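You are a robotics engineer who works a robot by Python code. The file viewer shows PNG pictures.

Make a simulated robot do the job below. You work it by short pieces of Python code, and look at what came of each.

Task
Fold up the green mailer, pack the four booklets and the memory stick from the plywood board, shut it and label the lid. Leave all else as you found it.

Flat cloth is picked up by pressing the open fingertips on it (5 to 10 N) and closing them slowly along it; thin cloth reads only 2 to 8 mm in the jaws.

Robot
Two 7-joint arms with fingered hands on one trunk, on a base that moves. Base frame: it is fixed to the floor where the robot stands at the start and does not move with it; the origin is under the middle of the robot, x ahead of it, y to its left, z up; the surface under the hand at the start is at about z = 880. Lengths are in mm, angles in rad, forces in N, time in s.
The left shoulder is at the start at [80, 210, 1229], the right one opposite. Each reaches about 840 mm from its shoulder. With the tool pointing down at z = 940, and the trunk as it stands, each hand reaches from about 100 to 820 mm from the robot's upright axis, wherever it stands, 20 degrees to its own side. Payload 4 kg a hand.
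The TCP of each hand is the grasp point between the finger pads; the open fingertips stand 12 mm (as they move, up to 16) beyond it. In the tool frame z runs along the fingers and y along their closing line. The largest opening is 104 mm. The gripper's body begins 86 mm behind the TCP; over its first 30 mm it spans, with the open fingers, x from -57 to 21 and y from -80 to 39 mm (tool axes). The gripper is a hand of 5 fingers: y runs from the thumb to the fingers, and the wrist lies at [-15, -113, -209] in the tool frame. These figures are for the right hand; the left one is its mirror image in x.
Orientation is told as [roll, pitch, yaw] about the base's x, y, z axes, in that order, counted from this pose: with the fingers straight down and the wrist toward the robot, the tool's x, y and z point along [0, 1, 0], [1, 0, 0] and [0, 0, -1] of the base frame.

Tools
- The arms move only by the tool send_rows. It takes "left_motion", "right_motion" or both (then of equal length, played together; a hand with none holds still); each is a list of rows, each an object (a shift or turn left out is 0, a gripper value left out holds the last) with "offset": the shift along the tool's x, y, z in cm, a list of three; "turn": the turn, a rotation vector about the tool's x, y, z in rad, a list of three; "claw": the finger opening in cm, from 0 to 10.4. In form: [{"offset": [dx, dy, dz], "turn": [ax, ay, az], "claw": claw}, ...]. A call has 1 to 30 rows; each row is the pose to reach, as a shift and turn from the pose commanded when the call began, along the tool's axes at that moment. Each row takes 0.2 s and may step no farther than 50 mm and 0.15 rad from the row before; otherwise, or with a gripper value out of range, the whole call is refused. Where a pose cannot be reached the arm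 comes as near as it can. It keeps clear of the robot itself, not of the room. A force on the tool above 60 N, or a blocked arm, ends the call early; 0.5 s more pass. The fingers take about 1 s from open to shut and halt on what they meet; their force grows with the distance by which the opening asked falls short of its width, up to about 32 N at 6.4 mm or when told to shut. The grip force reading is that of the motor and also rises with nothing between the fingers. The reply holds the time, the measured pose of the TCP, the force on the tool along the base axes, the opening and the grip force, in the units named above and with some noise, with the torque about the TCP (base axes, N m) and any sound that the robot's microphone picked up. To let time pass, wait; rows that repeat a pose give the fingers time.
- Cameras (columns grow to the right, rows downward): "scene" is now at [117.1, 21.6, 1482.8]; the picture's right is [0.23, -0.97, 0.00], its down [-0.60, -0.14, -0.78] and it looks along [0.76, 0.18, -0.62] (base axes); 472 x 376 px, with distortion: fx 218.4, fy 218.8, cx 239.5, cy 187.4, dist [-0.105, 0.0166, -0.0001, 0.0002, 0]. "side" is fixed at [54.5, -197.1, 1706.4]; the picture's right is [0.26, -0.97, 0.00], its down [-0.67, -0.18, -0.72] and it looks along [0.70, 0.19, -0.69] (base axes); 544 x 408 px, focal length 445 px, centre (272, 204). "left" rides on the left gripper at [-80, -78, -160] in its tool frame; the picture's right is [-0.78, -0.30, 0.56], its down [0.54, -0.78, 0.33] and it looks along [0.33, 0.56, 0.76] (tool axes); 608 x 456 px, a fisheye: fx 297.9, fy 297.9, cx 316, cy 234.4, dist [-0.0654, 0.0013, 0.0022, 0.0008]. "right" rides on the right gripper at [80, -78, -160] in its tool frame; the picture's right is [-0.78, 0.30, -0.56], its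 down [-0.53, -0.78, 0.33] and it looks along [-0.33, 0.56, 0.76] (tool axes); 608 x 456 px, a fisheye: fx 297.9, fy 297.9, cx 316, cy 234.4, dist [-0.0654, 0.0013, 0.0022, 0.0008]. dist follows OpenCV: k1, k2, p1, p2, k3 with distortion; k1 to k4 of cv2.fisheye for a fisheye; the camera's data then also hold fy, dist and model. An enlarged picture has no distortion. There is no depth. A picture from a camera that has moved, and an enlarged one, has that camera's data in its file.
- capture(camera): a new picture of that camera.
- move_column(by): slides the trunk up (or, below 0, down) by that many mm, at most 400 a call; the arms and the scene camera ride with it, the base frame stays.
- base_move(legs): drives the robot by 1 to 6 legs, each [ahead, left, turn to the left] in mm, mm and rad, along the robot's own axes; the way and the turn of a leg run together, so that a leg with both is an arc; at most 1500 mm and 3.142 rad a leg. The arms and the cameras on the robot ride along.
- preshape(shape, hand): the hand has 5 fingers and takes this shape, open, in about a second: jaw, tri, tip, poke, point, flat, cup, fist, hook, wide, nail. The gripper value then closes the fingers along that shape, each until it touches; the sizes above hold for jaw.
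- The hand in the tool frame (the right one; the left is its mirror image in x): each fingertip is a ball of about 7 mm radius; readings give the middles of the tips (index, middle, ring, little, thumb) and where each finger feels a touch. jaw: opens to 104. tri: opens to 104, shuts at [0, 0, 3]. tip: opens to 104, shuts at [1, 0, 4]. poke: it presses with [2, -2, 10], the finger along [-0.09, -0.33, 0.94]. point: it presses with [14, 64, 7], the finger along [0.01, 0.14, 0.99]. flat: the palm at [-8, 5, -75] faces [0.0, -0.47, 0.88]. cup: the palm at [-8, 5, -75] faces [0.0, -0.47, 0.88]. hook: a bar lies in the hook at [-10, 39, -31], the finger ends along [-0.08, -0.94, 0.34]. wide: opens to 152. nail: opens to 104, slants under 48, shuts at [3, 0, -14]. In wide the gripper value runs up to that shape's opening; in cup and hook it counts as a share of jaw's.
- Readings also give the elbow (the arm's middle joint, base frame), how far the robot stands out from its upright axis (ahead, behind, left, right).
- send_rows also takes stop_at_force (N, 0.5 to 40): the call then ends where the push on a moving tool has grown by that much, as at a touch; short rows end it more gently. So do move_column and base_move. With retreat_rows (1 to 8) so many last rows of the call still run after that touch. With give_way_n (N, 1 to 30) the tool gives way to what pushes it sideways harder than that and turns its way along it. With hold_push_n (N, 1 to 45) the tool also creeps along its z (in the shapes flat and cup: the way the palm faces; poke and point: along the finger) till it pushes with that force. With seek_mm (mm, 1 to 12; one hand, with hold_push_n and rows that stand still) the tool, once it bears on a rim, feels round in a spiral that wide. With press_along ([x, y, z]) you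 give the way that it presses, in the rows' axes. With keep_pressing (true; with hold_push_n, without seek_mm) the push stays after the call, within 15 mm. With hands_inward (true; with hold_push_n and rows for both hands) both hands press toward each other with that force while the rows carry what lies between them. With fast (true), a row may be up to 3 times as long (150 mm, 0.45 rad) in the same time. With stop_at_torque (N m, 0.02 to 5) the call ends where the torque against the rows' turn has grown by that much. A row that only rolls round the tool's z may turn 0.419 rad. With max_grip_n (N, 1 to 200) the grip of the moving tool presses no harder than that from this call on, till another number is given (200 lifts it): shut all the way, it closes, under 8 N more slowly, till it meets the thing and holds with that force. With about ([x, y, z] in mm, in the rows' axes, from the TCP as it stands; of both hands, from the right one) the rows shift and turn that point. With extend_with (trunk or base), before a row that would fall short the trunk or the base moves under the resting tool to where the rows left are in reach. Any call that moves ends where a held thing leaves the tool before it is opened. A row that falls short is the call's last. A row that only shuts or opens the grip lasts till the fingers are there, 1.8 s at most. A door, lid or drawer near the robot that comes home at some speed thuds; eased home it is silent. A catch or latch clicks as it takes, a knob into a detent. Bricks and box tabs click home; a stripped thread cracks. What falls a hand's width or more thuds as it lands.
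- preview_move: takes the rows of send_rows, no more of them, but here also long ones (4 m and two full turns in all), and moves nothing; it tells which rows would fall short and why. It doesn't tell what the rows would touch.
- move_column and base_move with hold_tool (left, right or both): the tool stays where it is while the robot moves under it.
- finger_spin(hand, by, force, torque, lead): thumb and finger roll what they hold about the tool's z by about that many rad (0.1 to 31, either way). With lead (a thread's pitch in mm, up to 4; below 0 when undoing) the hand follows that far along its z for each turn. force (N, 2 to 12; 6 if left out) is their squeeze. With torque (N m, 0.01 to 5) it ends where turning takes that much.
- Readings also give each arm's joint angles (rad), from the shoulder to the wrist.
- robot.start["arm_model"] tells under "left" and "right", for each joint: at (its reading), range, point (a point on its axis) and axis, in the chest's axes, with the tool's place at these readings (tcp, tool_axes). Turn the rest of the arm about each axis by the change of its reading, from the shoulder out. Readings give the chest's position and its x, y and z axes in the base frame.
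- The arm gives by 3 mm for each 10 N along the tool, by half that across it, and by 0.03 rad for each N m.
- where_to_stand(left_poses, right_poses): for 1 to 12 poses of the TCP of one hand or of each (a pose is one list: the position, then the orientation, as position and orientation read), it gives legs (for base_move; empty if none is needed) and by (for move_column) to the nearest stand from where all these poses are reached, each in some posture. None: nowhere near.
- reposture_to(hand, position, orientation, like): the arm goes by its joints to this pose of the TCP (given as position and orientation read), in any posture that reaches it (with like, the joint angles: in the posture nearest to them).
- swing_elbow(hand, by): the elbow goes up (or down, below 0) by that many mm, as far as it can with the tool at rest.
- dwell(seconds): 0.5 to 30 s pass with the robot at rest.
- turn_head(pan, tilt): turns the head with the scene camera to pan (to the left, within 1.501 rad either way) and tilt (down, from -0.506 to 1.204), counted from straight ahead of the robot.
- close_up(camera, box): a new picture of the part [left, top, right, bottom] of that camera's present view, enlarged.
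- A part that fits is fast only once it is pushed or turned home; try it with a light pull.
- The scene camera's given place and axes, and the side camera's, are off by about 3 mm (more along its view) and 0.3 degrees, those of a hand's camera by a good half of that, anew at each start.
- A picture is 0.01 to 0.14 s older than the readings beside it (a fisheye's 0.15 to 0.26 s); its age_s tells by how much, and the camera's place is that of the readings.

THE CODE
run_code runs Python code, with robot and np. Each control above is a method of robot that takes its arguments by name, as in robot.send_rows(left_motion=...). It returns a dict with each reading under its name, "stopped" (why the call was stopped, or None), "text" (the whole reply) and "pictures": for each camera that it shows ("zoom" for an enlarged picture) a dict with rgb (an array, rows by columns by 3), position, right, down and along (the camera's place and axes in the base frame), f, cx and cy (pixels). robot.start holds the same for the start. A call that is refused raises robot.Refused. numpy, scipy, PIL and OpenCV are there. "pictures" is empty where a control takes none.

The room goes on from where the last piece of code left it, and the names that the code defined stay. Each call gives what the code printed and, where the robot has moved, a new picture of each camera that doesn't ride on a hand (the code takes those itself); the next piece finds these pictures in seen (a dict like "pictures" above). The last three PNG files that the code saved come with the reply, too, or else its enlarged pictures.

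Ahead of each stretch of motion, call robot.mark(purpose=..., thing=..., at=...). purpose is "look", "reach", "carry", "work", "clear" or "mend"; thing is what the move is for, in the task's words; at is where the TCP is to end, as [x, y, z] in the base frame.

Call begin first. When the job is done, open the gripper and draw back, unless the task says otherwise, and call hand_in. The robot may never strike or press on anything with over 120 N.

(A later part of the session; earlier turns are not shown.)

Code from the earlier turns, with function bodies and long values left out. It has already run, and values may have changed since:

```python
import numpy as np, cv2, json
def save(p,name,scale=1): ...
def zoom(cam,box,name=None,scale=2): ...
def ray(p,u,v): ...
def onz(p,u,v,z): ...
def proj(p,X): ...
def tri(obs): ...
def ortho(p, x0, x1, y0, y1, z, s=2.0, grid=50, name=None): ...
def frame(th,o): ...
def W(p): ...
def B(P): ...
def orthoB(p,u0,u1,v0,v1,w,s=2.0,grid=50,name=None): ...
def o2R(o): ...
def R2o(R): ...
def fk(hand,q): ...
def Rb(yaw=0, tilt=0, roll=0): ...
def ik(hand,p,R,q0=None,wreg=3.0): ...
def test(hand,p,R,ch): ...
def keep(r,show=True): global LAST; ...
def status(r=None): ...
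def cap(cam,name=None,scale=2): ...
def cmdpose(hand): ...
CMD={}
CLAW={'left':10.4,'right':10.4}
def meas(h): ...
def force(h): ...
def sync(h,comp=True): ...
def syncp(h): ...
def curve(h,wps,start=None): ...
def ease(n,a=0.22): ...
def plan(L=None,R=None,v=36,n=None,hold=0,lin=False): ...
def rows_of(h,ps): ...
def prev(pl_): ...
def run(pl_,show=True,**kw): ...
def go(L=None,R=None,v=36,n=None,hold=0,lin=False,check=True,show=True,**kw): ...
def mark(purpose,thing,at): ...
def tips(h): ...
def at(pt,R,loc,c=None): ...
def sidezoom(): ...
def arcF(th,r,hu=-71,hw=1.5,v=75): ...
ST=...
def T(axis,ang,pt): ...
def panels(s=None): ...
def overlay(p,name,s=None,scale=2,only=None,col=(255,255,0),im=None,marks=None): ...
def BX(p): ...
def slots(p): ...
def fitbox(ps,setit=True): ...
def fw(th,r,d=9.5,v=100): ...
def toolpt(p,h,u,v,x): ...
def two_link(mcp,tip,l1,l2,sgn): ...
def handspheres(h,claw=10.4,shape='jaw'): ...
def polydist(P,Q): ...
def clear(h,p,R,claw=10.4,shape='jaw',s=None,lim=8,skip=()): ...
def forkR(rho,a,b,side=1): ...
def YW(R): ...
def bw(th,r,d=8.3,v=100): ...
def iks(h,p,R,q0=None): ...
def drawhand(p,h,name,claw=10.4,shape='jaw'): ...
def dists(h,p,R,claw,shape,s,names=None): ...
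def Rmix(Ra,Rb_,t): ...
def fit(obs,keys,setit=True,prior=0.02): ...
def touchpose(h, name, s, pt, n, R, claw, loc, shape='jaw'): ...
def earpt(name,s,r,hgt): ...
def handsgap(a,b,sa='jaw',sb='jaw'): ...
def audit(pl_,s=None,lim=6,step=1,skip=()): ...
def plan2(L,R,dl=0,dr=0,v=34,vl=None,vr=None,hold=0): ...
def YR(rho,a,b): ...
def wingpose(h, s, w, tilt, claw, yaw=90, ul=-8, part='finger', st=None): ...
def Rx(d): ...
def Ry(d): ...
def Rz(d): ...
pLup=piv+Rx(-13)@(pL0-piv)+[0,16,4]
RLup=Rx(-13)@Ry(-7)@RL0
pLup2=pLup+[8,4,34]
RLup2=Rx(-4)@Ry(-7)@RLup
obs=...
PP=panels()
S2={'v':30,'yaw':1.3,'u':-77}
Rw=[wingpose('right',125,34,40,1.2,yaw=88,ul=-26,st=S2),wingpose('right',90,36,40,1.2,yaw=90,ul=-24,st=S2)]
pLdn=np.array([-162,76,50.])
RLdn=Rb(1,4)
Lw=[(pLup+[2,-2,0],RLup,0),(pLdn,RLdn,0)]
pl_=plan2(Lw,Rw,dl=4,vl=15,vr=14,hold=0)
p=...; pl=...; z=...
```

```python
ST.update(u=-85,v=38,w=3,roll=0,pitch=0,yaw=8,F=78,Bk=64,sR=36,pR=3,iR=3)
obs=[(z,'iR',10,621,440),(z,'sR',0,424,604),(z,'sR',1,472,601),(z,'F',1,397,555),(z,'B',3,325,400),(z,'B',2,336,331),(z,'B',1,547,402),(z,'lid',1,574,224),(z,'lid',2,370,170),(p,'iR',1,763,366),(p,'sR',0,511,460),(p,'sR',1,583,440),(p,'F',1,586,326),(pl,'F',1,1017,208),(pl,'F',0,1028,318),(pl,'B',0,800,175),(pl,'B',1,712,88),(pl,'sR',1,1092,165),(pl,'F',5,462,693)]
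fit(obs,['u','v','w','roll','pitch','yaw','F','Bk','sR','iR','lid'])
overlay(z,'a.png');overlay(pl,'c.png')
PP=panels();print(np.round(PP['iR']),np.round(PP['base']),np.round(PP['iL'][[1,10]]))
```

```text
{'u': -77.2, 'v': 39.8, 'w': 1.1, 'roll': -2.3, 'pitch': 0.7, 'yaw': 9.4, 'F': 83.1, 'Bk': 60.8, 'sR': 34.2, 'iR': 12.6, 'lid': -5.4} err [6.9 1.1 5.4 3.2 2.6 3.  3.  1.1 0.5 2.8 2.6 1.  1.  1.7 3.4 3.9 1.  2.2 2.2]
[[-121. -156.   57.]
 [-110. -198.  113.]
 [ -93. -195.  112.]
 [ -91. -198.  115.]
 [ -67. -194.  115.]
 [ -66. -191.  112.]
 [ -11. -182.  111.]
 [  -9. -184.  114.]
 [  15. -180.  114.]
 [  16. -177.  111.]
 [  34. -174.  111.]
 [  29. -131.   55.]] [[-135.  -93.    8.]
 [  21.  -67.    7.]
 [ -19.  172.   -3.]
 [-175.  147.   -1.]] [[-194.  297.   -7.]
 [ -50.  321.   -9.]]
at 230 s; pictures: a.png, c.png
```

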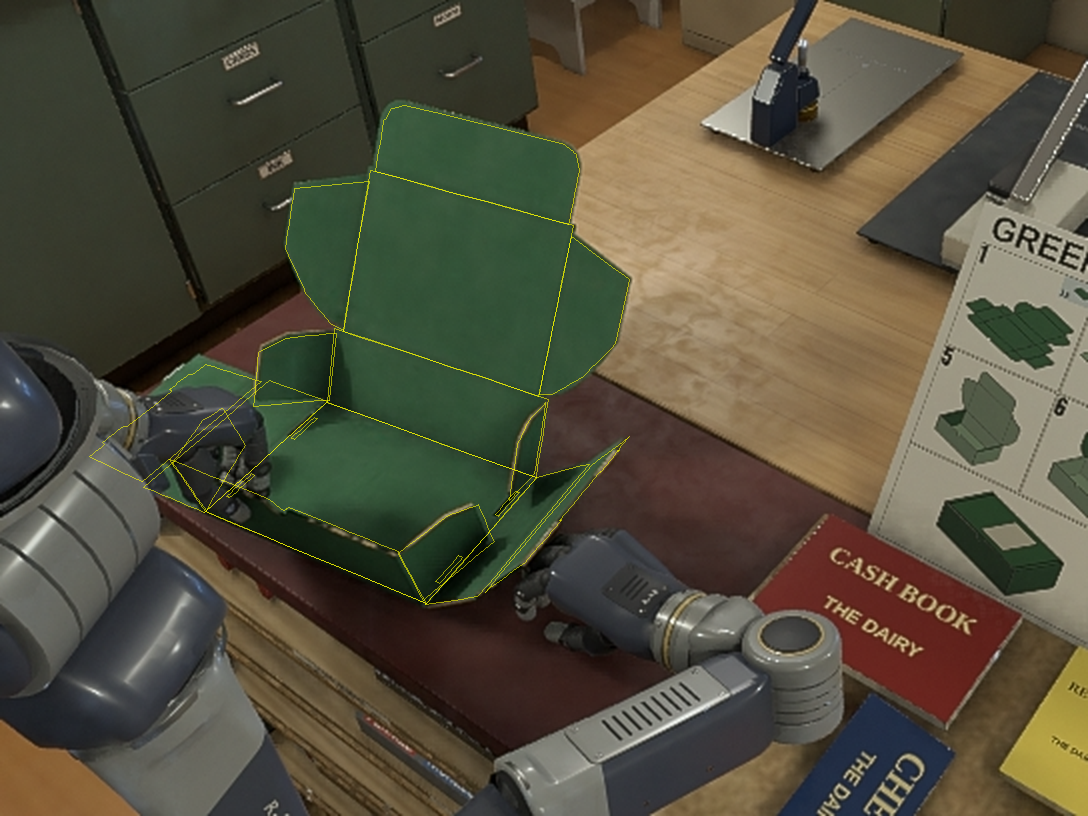

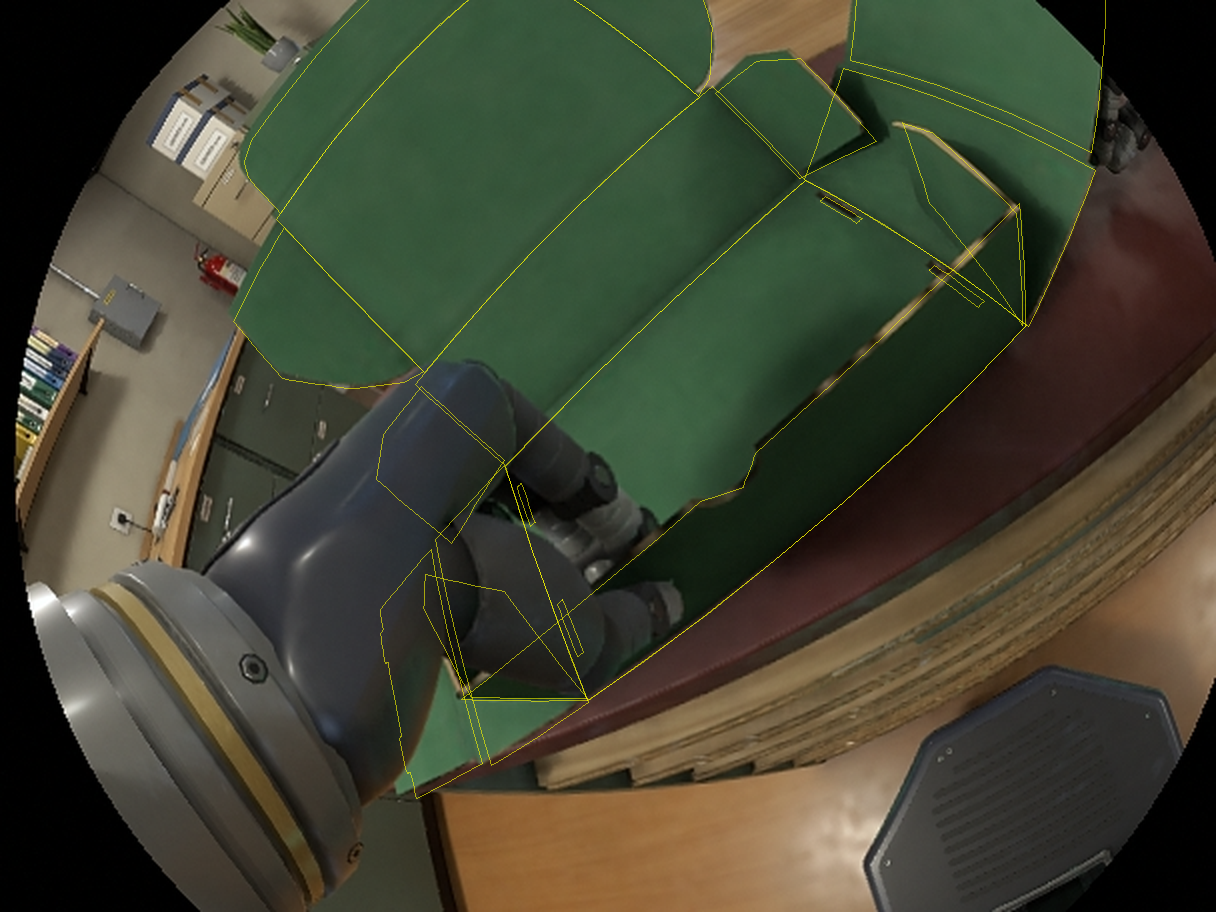

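```python
def press(h,n,rows=4,keepit=True,dp=(0,0,0),**kw):
    p,R=CMD[h]; d=(R.T@np.array([0,0,-1.])).tolist()
    pl_={h:[(p+np.array(dp)*min(1,(i+1)/max(1,rows-2)),R,CLAW[h]) for i in range(rows)]}
    return run(pl_,hold_push_n=n,press_along=d,keep_pressing=keepit,**kw)
mark('work','mailer (hold it down)',CMD['left'][0])
r=press('left',14,rows=5,dp=(2,0,0))
z=zoom('side',[40,60,330,350],'a.png'); pl=cap('left','c.png')
ST.update(w=0,roll=0,pitch=0,F=86,Bk=63,lid=-1,sR=37)
overlay(z,'a.png');overlay(pl,'c.png')
```

```text
t=230.9 stopped=None
 L p=[-160.9   72.8   50.1] rpy=[-0.3 -4.4  1.2] F=[-2.  -1.6 14.1] w=0.0 g=31.8 q=[0.32, -0.62, -0.76, 2.22, -0.63, -1.04, 0.33] elb=[-577.  156.  183.]
 R p=[ -99.2 -195.4   31.3] rpy=[  0.1 -40.2  91.2] F=[-0.7 -0.3 -0.8] w=13.2 g=0.0 q=[1.17, 0.42, -0.93, 1.16, 1.62, -1.87, -1.79] elb=[-363. -327.  143.]
  * left_mean force: [-2.22, -0.95, 13.69]
  * left_still pressing with: 14
  * left_touch: [[-7.1, -1.6, 3.7], [11.1, -5.3, 3.2], [25.1, -7.5, -1.1], None, [-0.4, -6.1, 2.3]]
  * right_mean force: [0.01, -1.01, -0.83]
  * right_touch: [None, [-10.8, 50.1, -30.9], None, None, None]
  * left joints allow a turn about the tool's z of: [1.92, -0.175]
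at 231 s; pictures: scene, side, a.png, c.png
```

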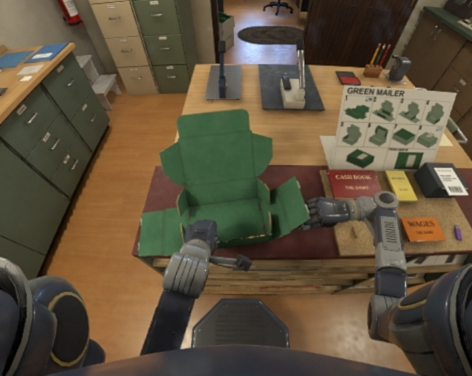

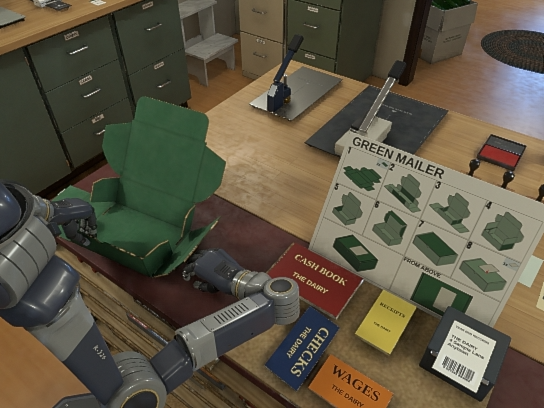

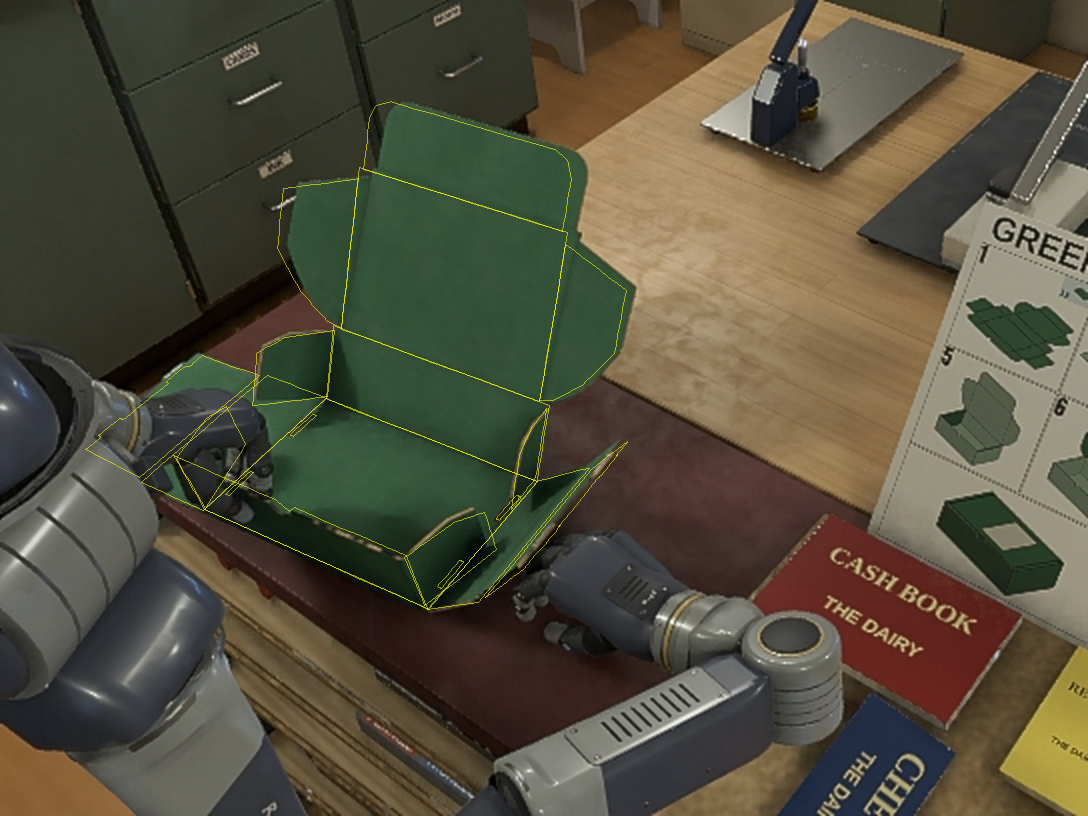

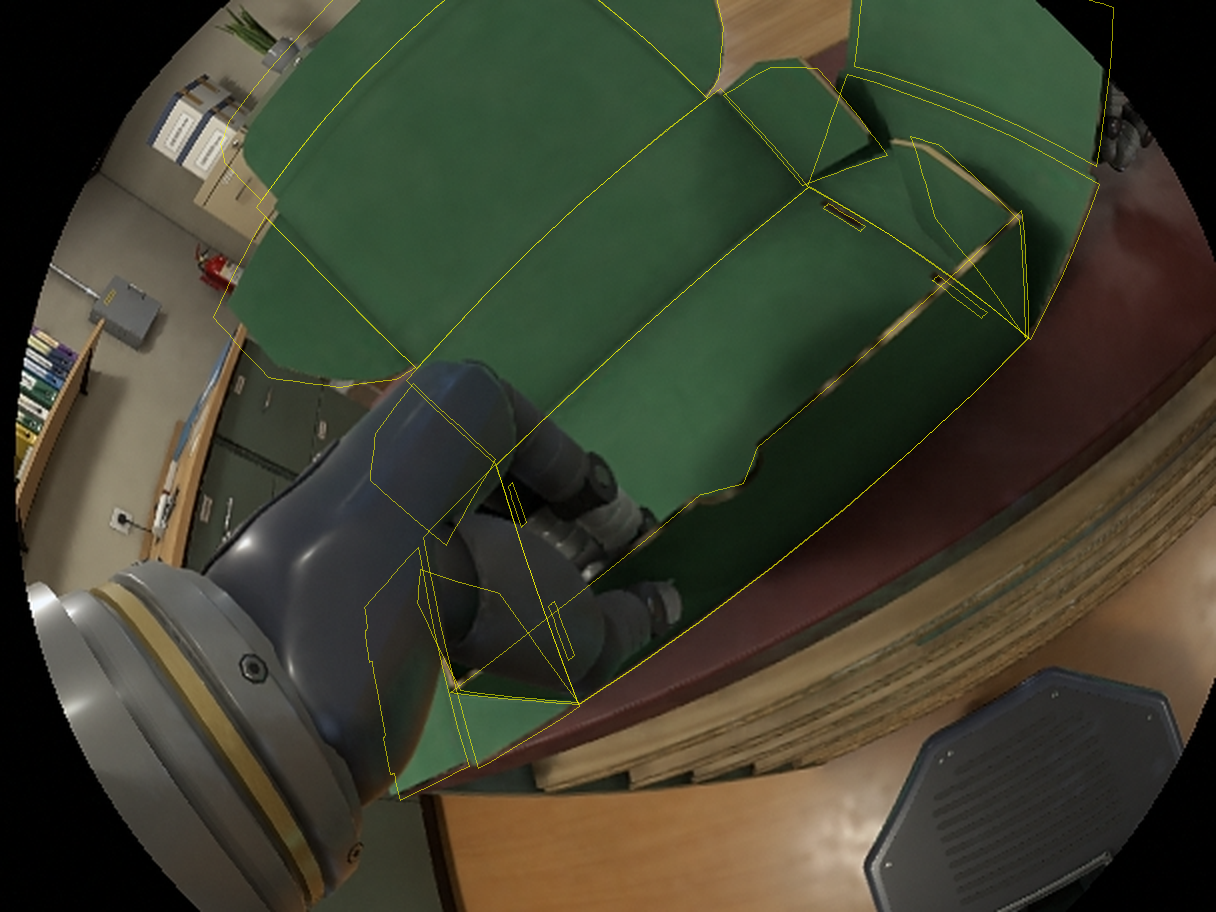

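```python
ST.update(Bk=60.5,lid=-5,F=85,eFR=80)
seq=[(58,44,42,1.4),(26,58,43,2.4),(7,90,45,4.6),(-10,110,47,6),(-27,108,46,6.1)]
wps=[wingpose('right',*a,yaw=yy,ul=-18) for a,yy in zip(seq,(85,87,88,89,90))]
for w_ in wps: print(np.round(w_[0]))
pl_=plan(R=wps,v=15,hold=1); print(len(pl_['right']))
audit(pl_,lim=6,skip=('sR','iR'))
mark('work','right side wall of the mailer',wps[-1][0])
r=run(pl_,max_grip_n=20)
z=zoom('side',[40,60,330,350],'a.png'); p=cap('right','b.png'); pl=cap('left','c.png')
```

```text
[ -65. -153.   38.]
[ -69. -125.   48.]
[ -71. -114.   72.]
[ -73. -101.   86.]
[-75. -85.  84.]
13
6 gap 170 R[ -69. -123.   51.]: mT:eFR=5 m3:eFR=5
7 gap 159 R[ -70. -117.   64.]: iT:eFR=5 i3:eFR=5
preview: every row is in reach
t=234.1 stopped=None
 L p=[-160.4   73.9   49.5] rpy=[-0.3 -4.3  1.2] F=[-1.1 -1.  13.6] w=0.0 g=32.1 q=[0.33, -0.62, -0.76, 2.22, -0.63, -1.04, 0.33] elb=[-577.  156.  188.]
 R p=[-78.  -84.8  86. ] rpy=[ -0.6 -46.4  99.7] F=[ 0.3 -0.1  3.4] w=63.6 g=0.0 q=[0.86, 0.45, -0.93, 1.23, 1.8, -1.72, -1.64] elb=[-325. -318.  143.]
  * left_still pressing with: 14
  * left_touch: [[-7.3, -2.1, 2.9], [8.6, -4.8, 2.2], [25.7, -8.4, -0.3], None, [0.4, -6.1, 1.5]]
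  * right_touch: [None, [-8.4, 44.6, 11.9], None, None, None]
  * right joints allow a turn about the tool's z of: [4.014, -1.571]
at 234 s; pictures: scene, side, a.png, b.png, c.png
```

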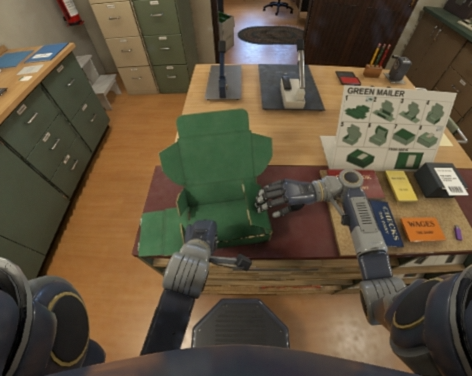

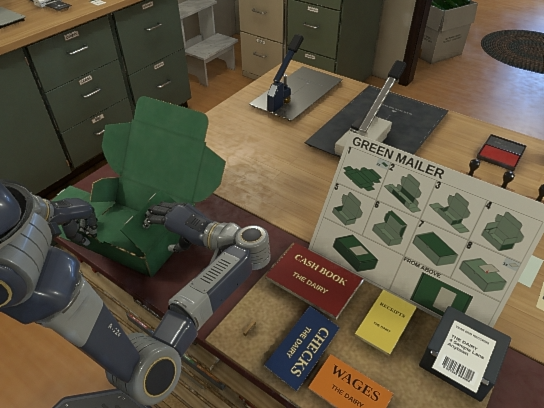

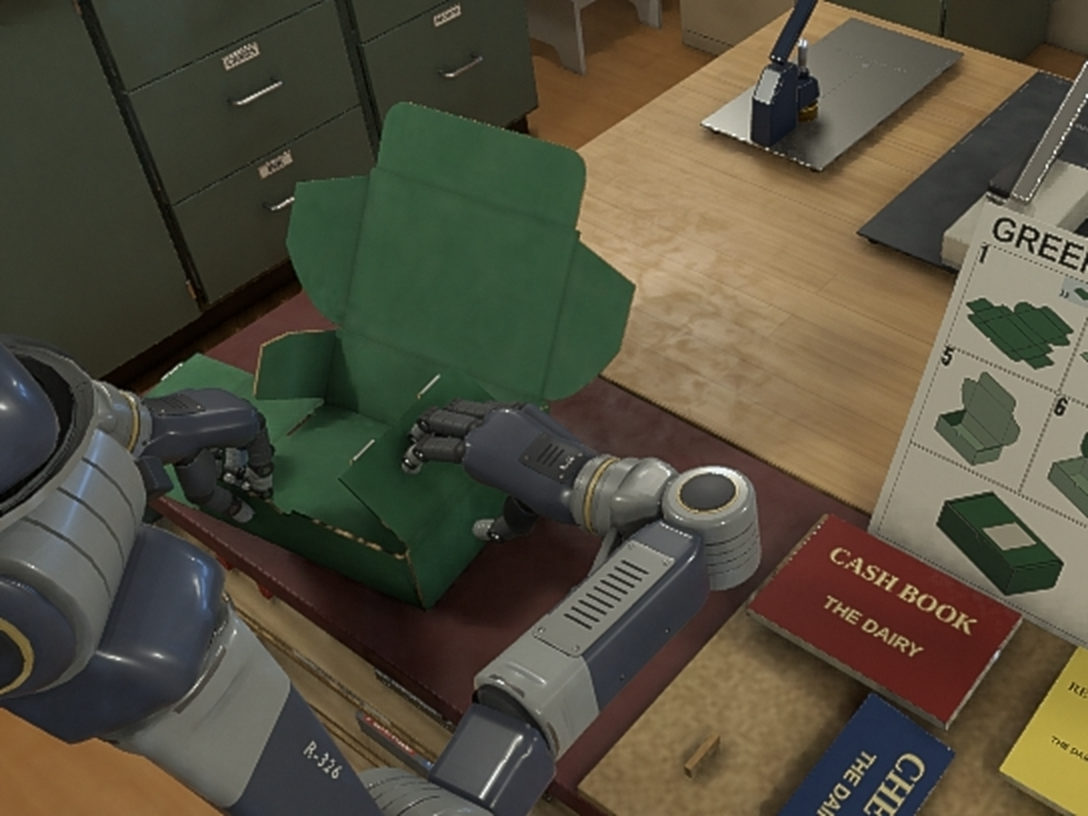

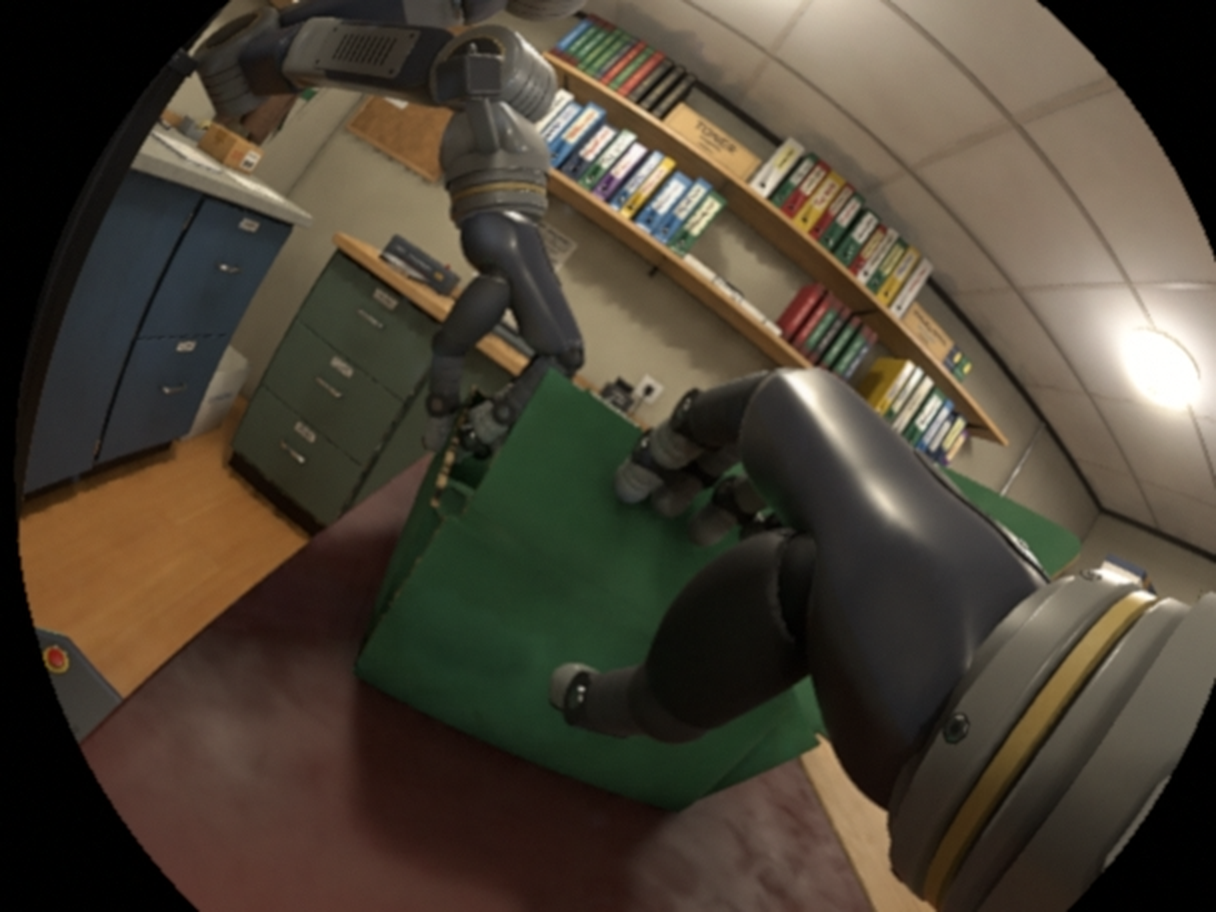

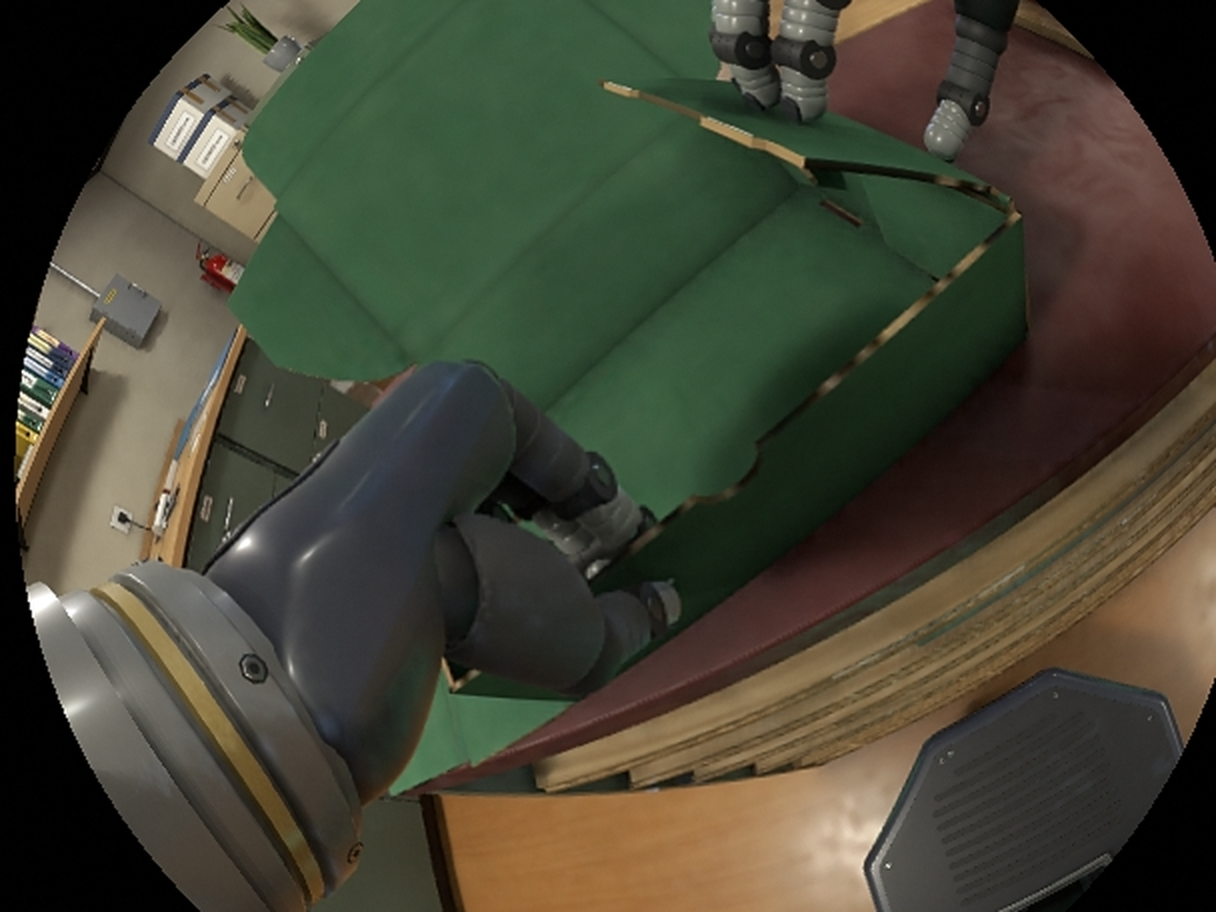

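```python
zl=zoom('left',[280,10,540,205],'c.png')
obs=[(z,'iR',1,339,479),(z,'iR',10,440,372),(p,'iR',1,553,369),(pl,'iR',1,806,162),(pl,'iR',10,602,83),(pl,'sR',1,1012,205),(p,'sR',0,357,670),(p,'sR',3,680,808),(z,'sR',0,427,608)]
ST.update(sR=88,pR=27,iR=27,eBR=90,eFR=90)
fit(obs,['u','v','yaw','sR','pR','iR'])
overlay(zl,'b.png')
zs=zoom('scene',[200,160,310,260],'a.png')
```

```text
{'u': -78.1, 'v': 40.0, 'yaw': 10.0, 'sR': 90.4, 'pR': 15.0, 'iR': 36.5} err [ 2.4 15.   3.4  2.1  2.2  0.5  2.8  1.1  1.3]
at 234 s; pictures: c.png, b.png, a.png
```

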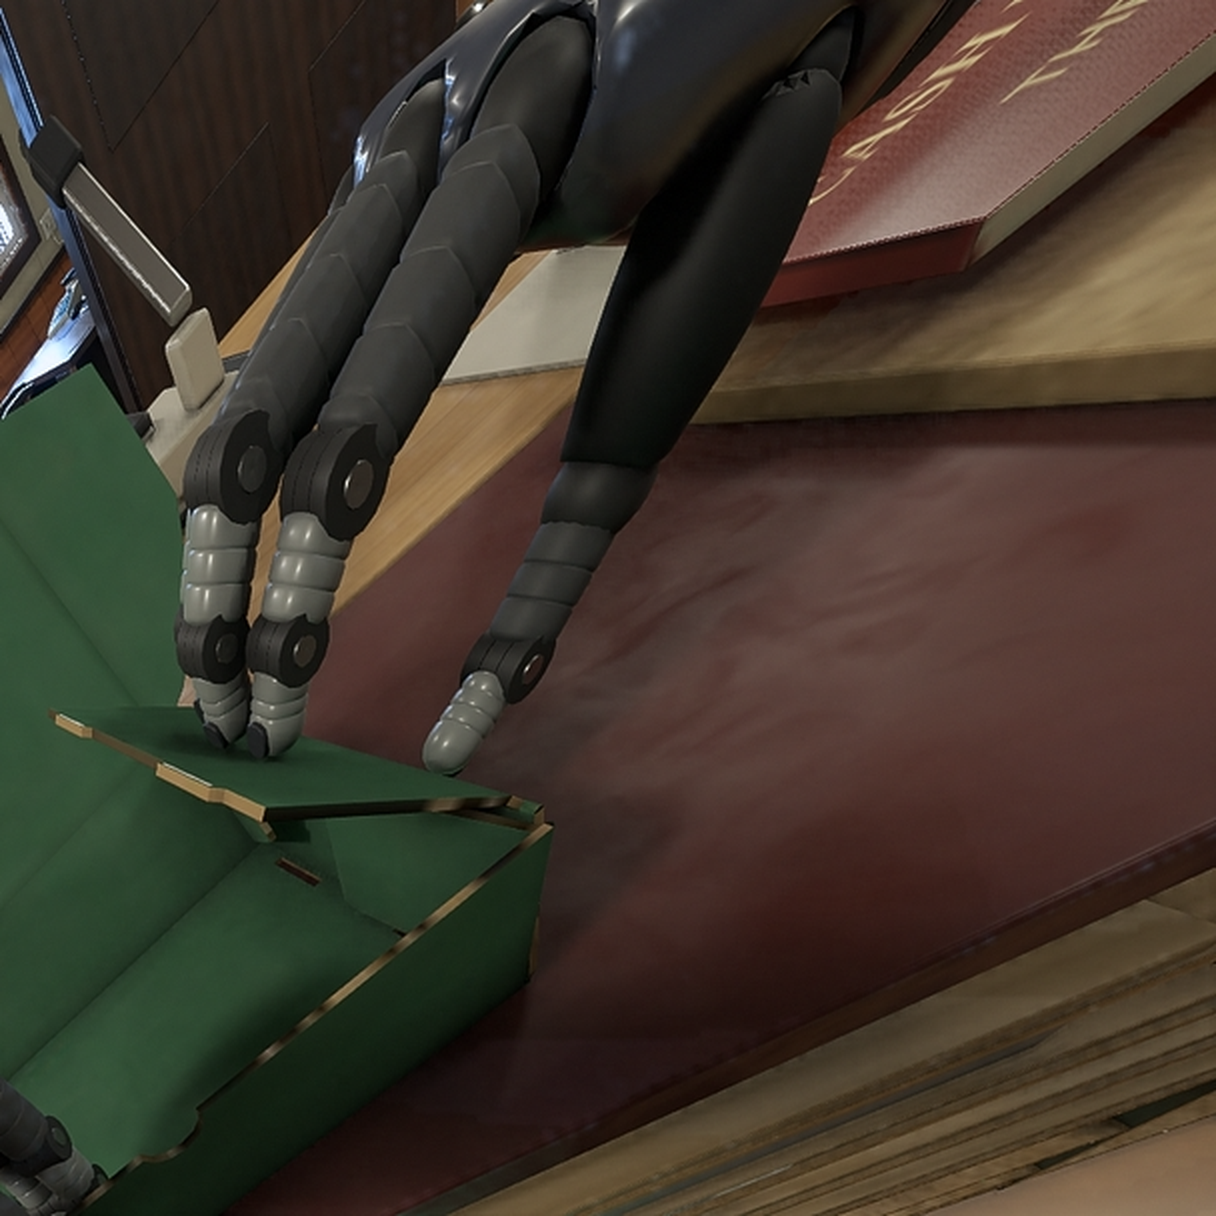

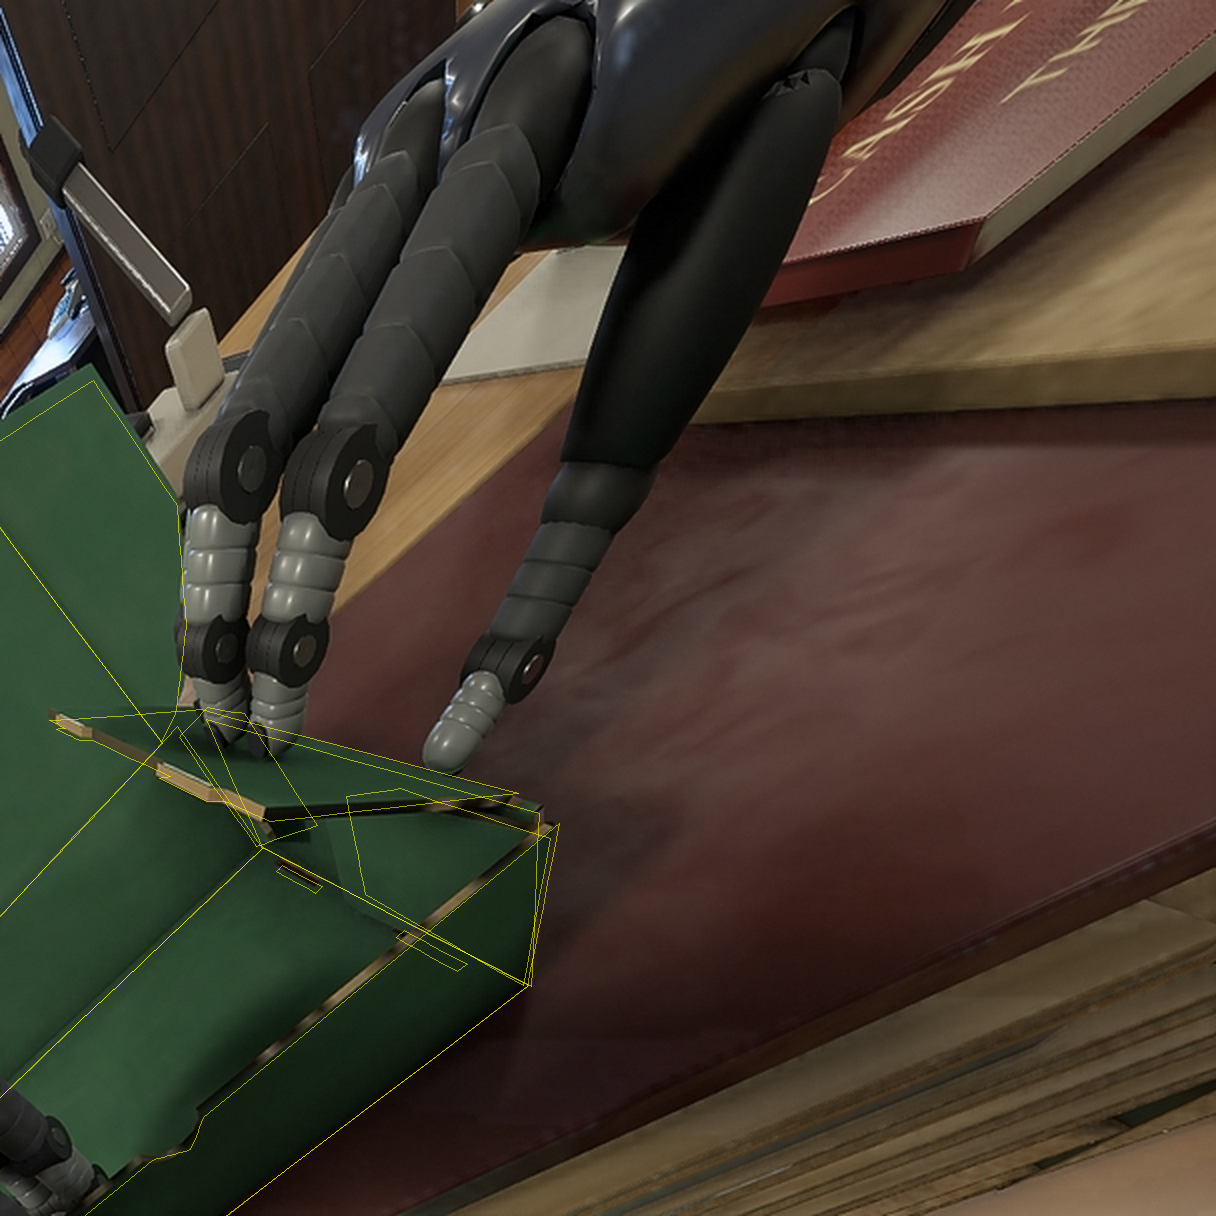

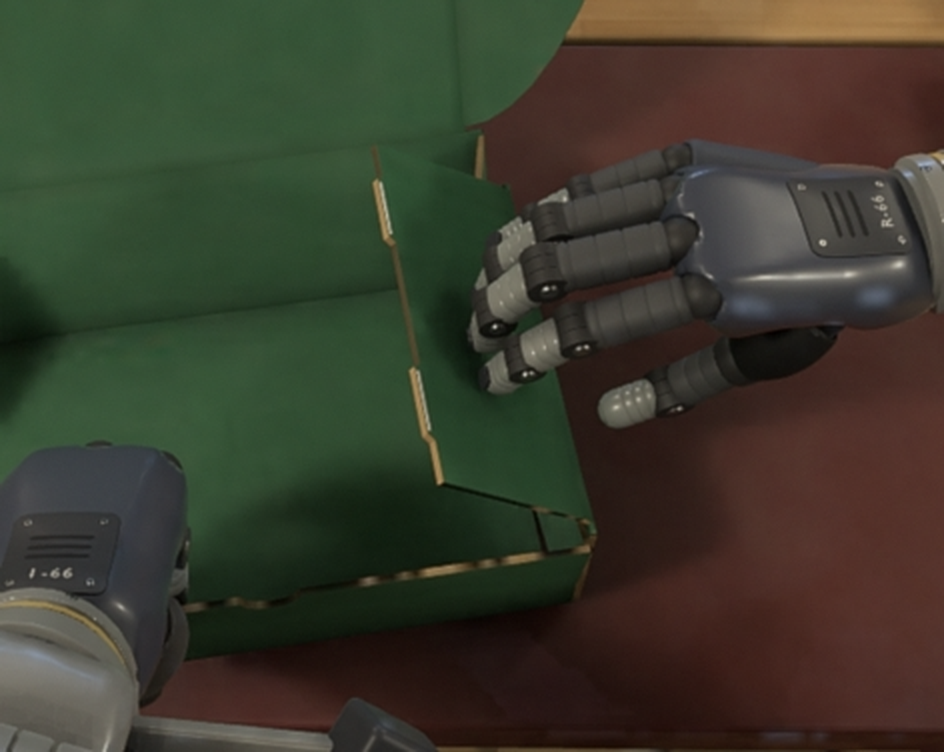

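```python
wps=[wingpose('right',-36,102,45,5.9,ul=-16),wingpose('right',-42,93,43,5.7,ul=-15)]
for w_ in wps: print(np.round(w_[0]), 'thumb',np.round(Rz(-ST['yaw'])@(w_[0]+w_[1]@[0,-w_[2]*5-8,2.5]-[ST['u'],ST['v'],0]),1))
mark('work','right inner wall of the mailer',wps[-1][0])
r=go(R=wps,n=4,hold=2)
pl=cap('left','c.png'); zs=zoom('scene',[180,150,310,260],'a.png'); zl=zoom('left',[330,40,520,182],'b.png')
```

```text
[-74. -75.  79.] thumb [ -16.  -138.9   50.7]
[-74. -69.  72.] thumb [ -15.  -133.2   45. ]
preview: every row is in reach
t=235.9 stopped=None
 L p=[-160.6   73.8   49.5] rpy=[-0.1 -4.4  1.3] F=[-1.5  0.2 14.2] w=0.0 g=31.6 q=[0.33, -0.62, -0.76, 2.22, -0.63, -1.04, 0.33] elb=[-575.  156.  182.]
 R p=[-77.7 -72.4  76.2] rpy=[ -0.2 -43.9 100.5] F=[-0.6 -4.5  6.7] w=57.1 g=0.1 q=[0.81, 0.46, -0.94, 1.23, 1.77, -1.68, -1.65] elb=[-321. -315.  150.]
  * left_mean force: [-0.86, 0.38, 13.1]
  * left_still pressing with: 14
  * left_touch: [[-6.6, -1.6, 2.4], [9.8, -5.4, 3.1], [25.4, -7.5, 0.6], None, [-0.2, -6.1, 2.1]]
  * right_mean force: [-2.22, -4.06, 6.66]
  * right_touch: [None, [-11.2, 34.7, 12.4], None, None, None]
  * right joints allow a turn about the tool's z of: [2.269, -1.745]
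at 236 s; pictures: scene, side, c.png, a.png, b.png
```

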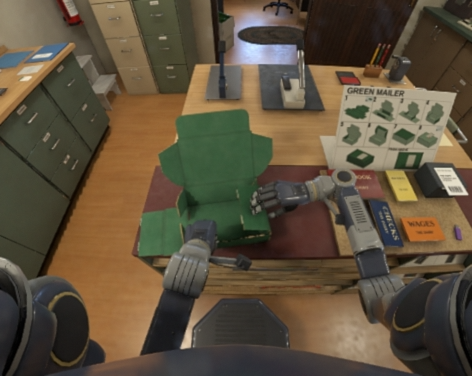

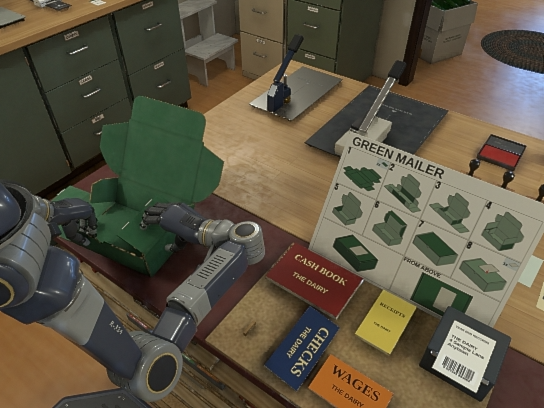

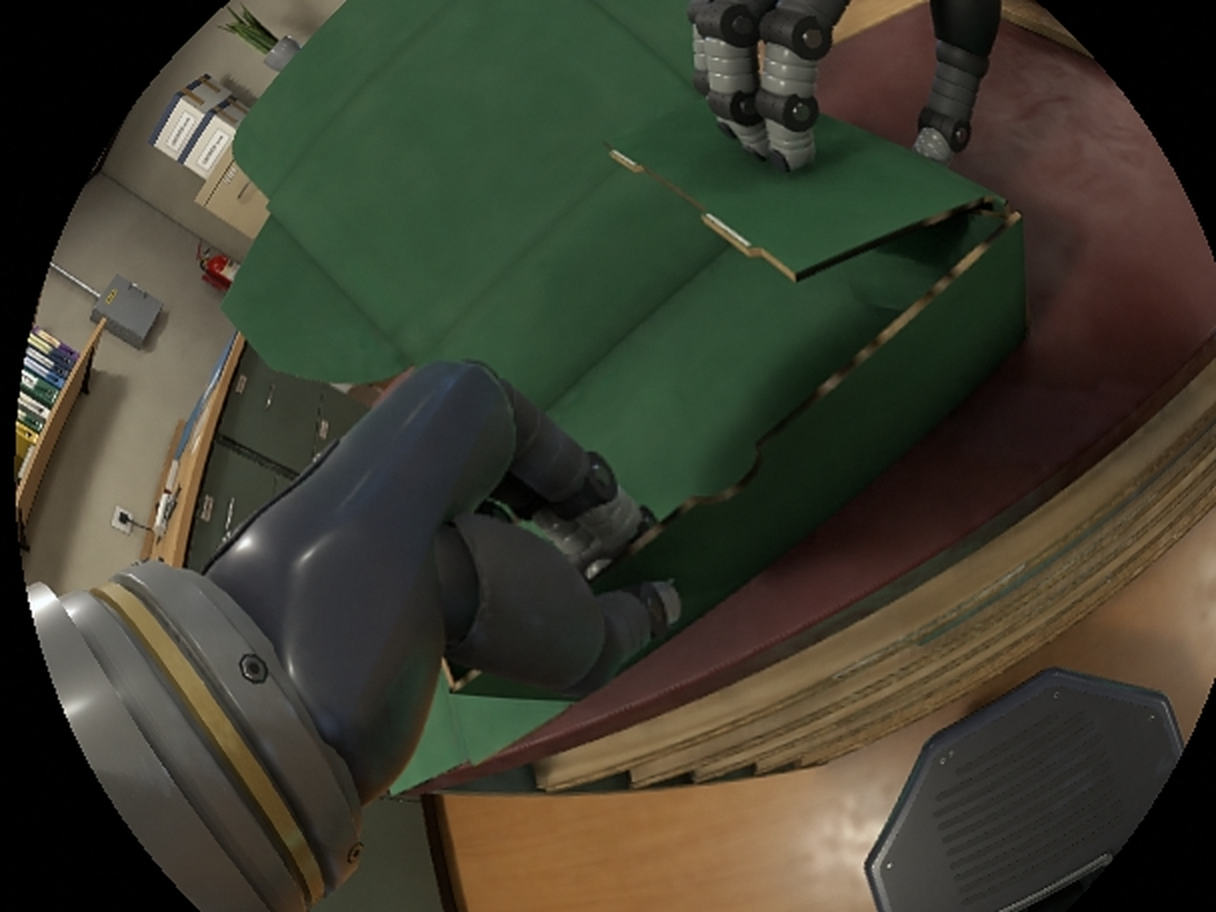

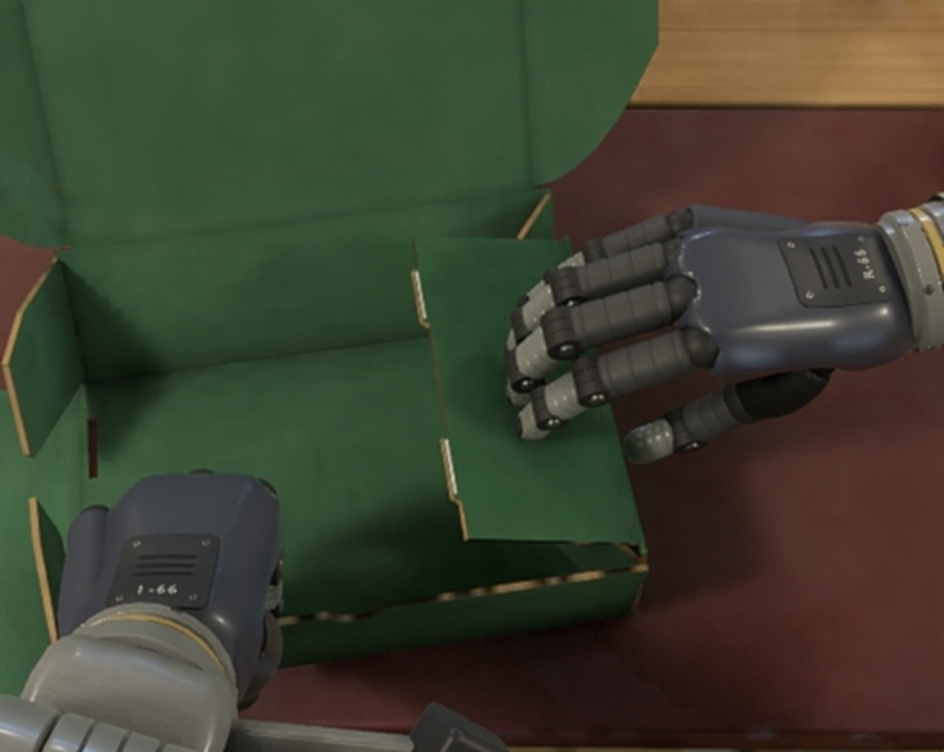

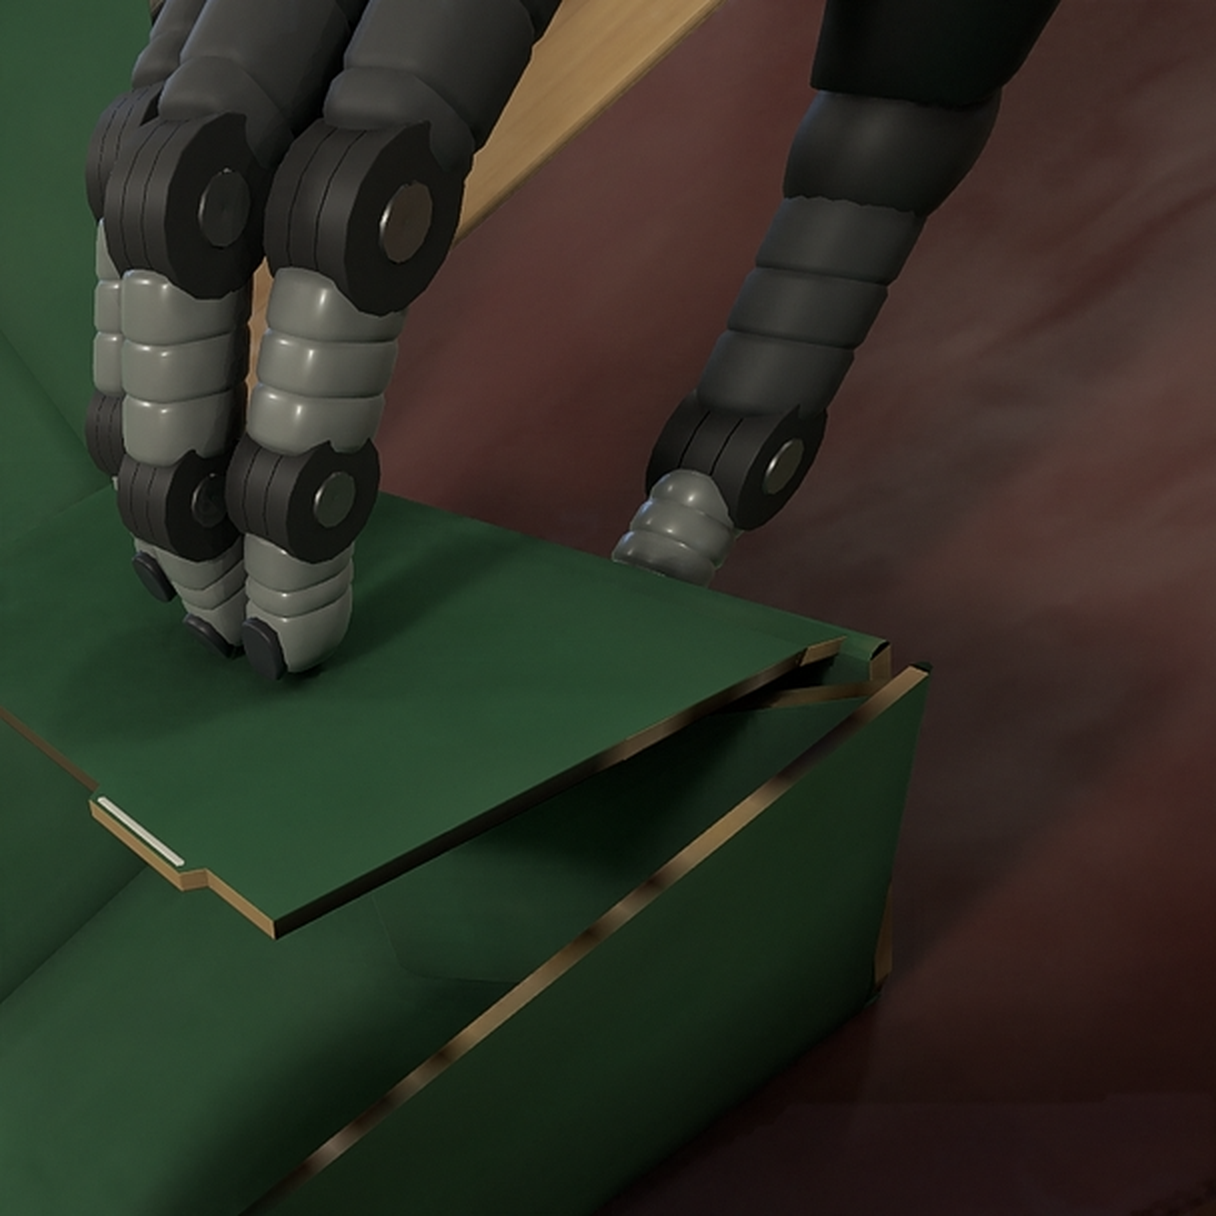

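```python
z=zoom('side',[40,90,260,310],'c.png')
obs=[(zs,'iR',1,465,539),(zs,'iR',10,414,238),(pl,'iR',1,797,278),(zl,'iR',1,275,930),(zl,'sR',1,878,655),(zl,'F',1,925,668),(zl,'F',0,880,1000),(zs,'F',1,646,567),(zs,'B',1,550,190),(zs,'B',2,54,254),(zs,'B',3,85,383),(zl,'eFR',1,405,978),(zs,'eBL',1,28,455),(zs,'eBL',3,20,312),(zs,'eFL',2,33,497),(zs,'eBR',4,547,196)]
ST.update(sR=92,pR=40,iR=45,eBR=122,eFR=120)
fit(obs,['u','v','yaw','sR','pR','iR','F','Bk','eFR','eBL','eFL'])
overlay(zs,'a.png');overlay(z,'b.png')
```

```text
{'u': -76.0, 'v': 38.8, 'yaw': 8.7, 'sR': 92.9, 'pR': 22.8, 'iR': 48.3, 'F': 85.1, 'Bk': 58.8, 'eFR': 124.5, 'eBL': 74.2, 'eFL': 80.2} err [1.  1.3 0.6 2.1 0.6 2.  0.7 0.9 0.3 2.2 1.  0.6 2.3 1.5 0.2 1.3]
at 236 s; pictures: c.png, a.png, b.png
```

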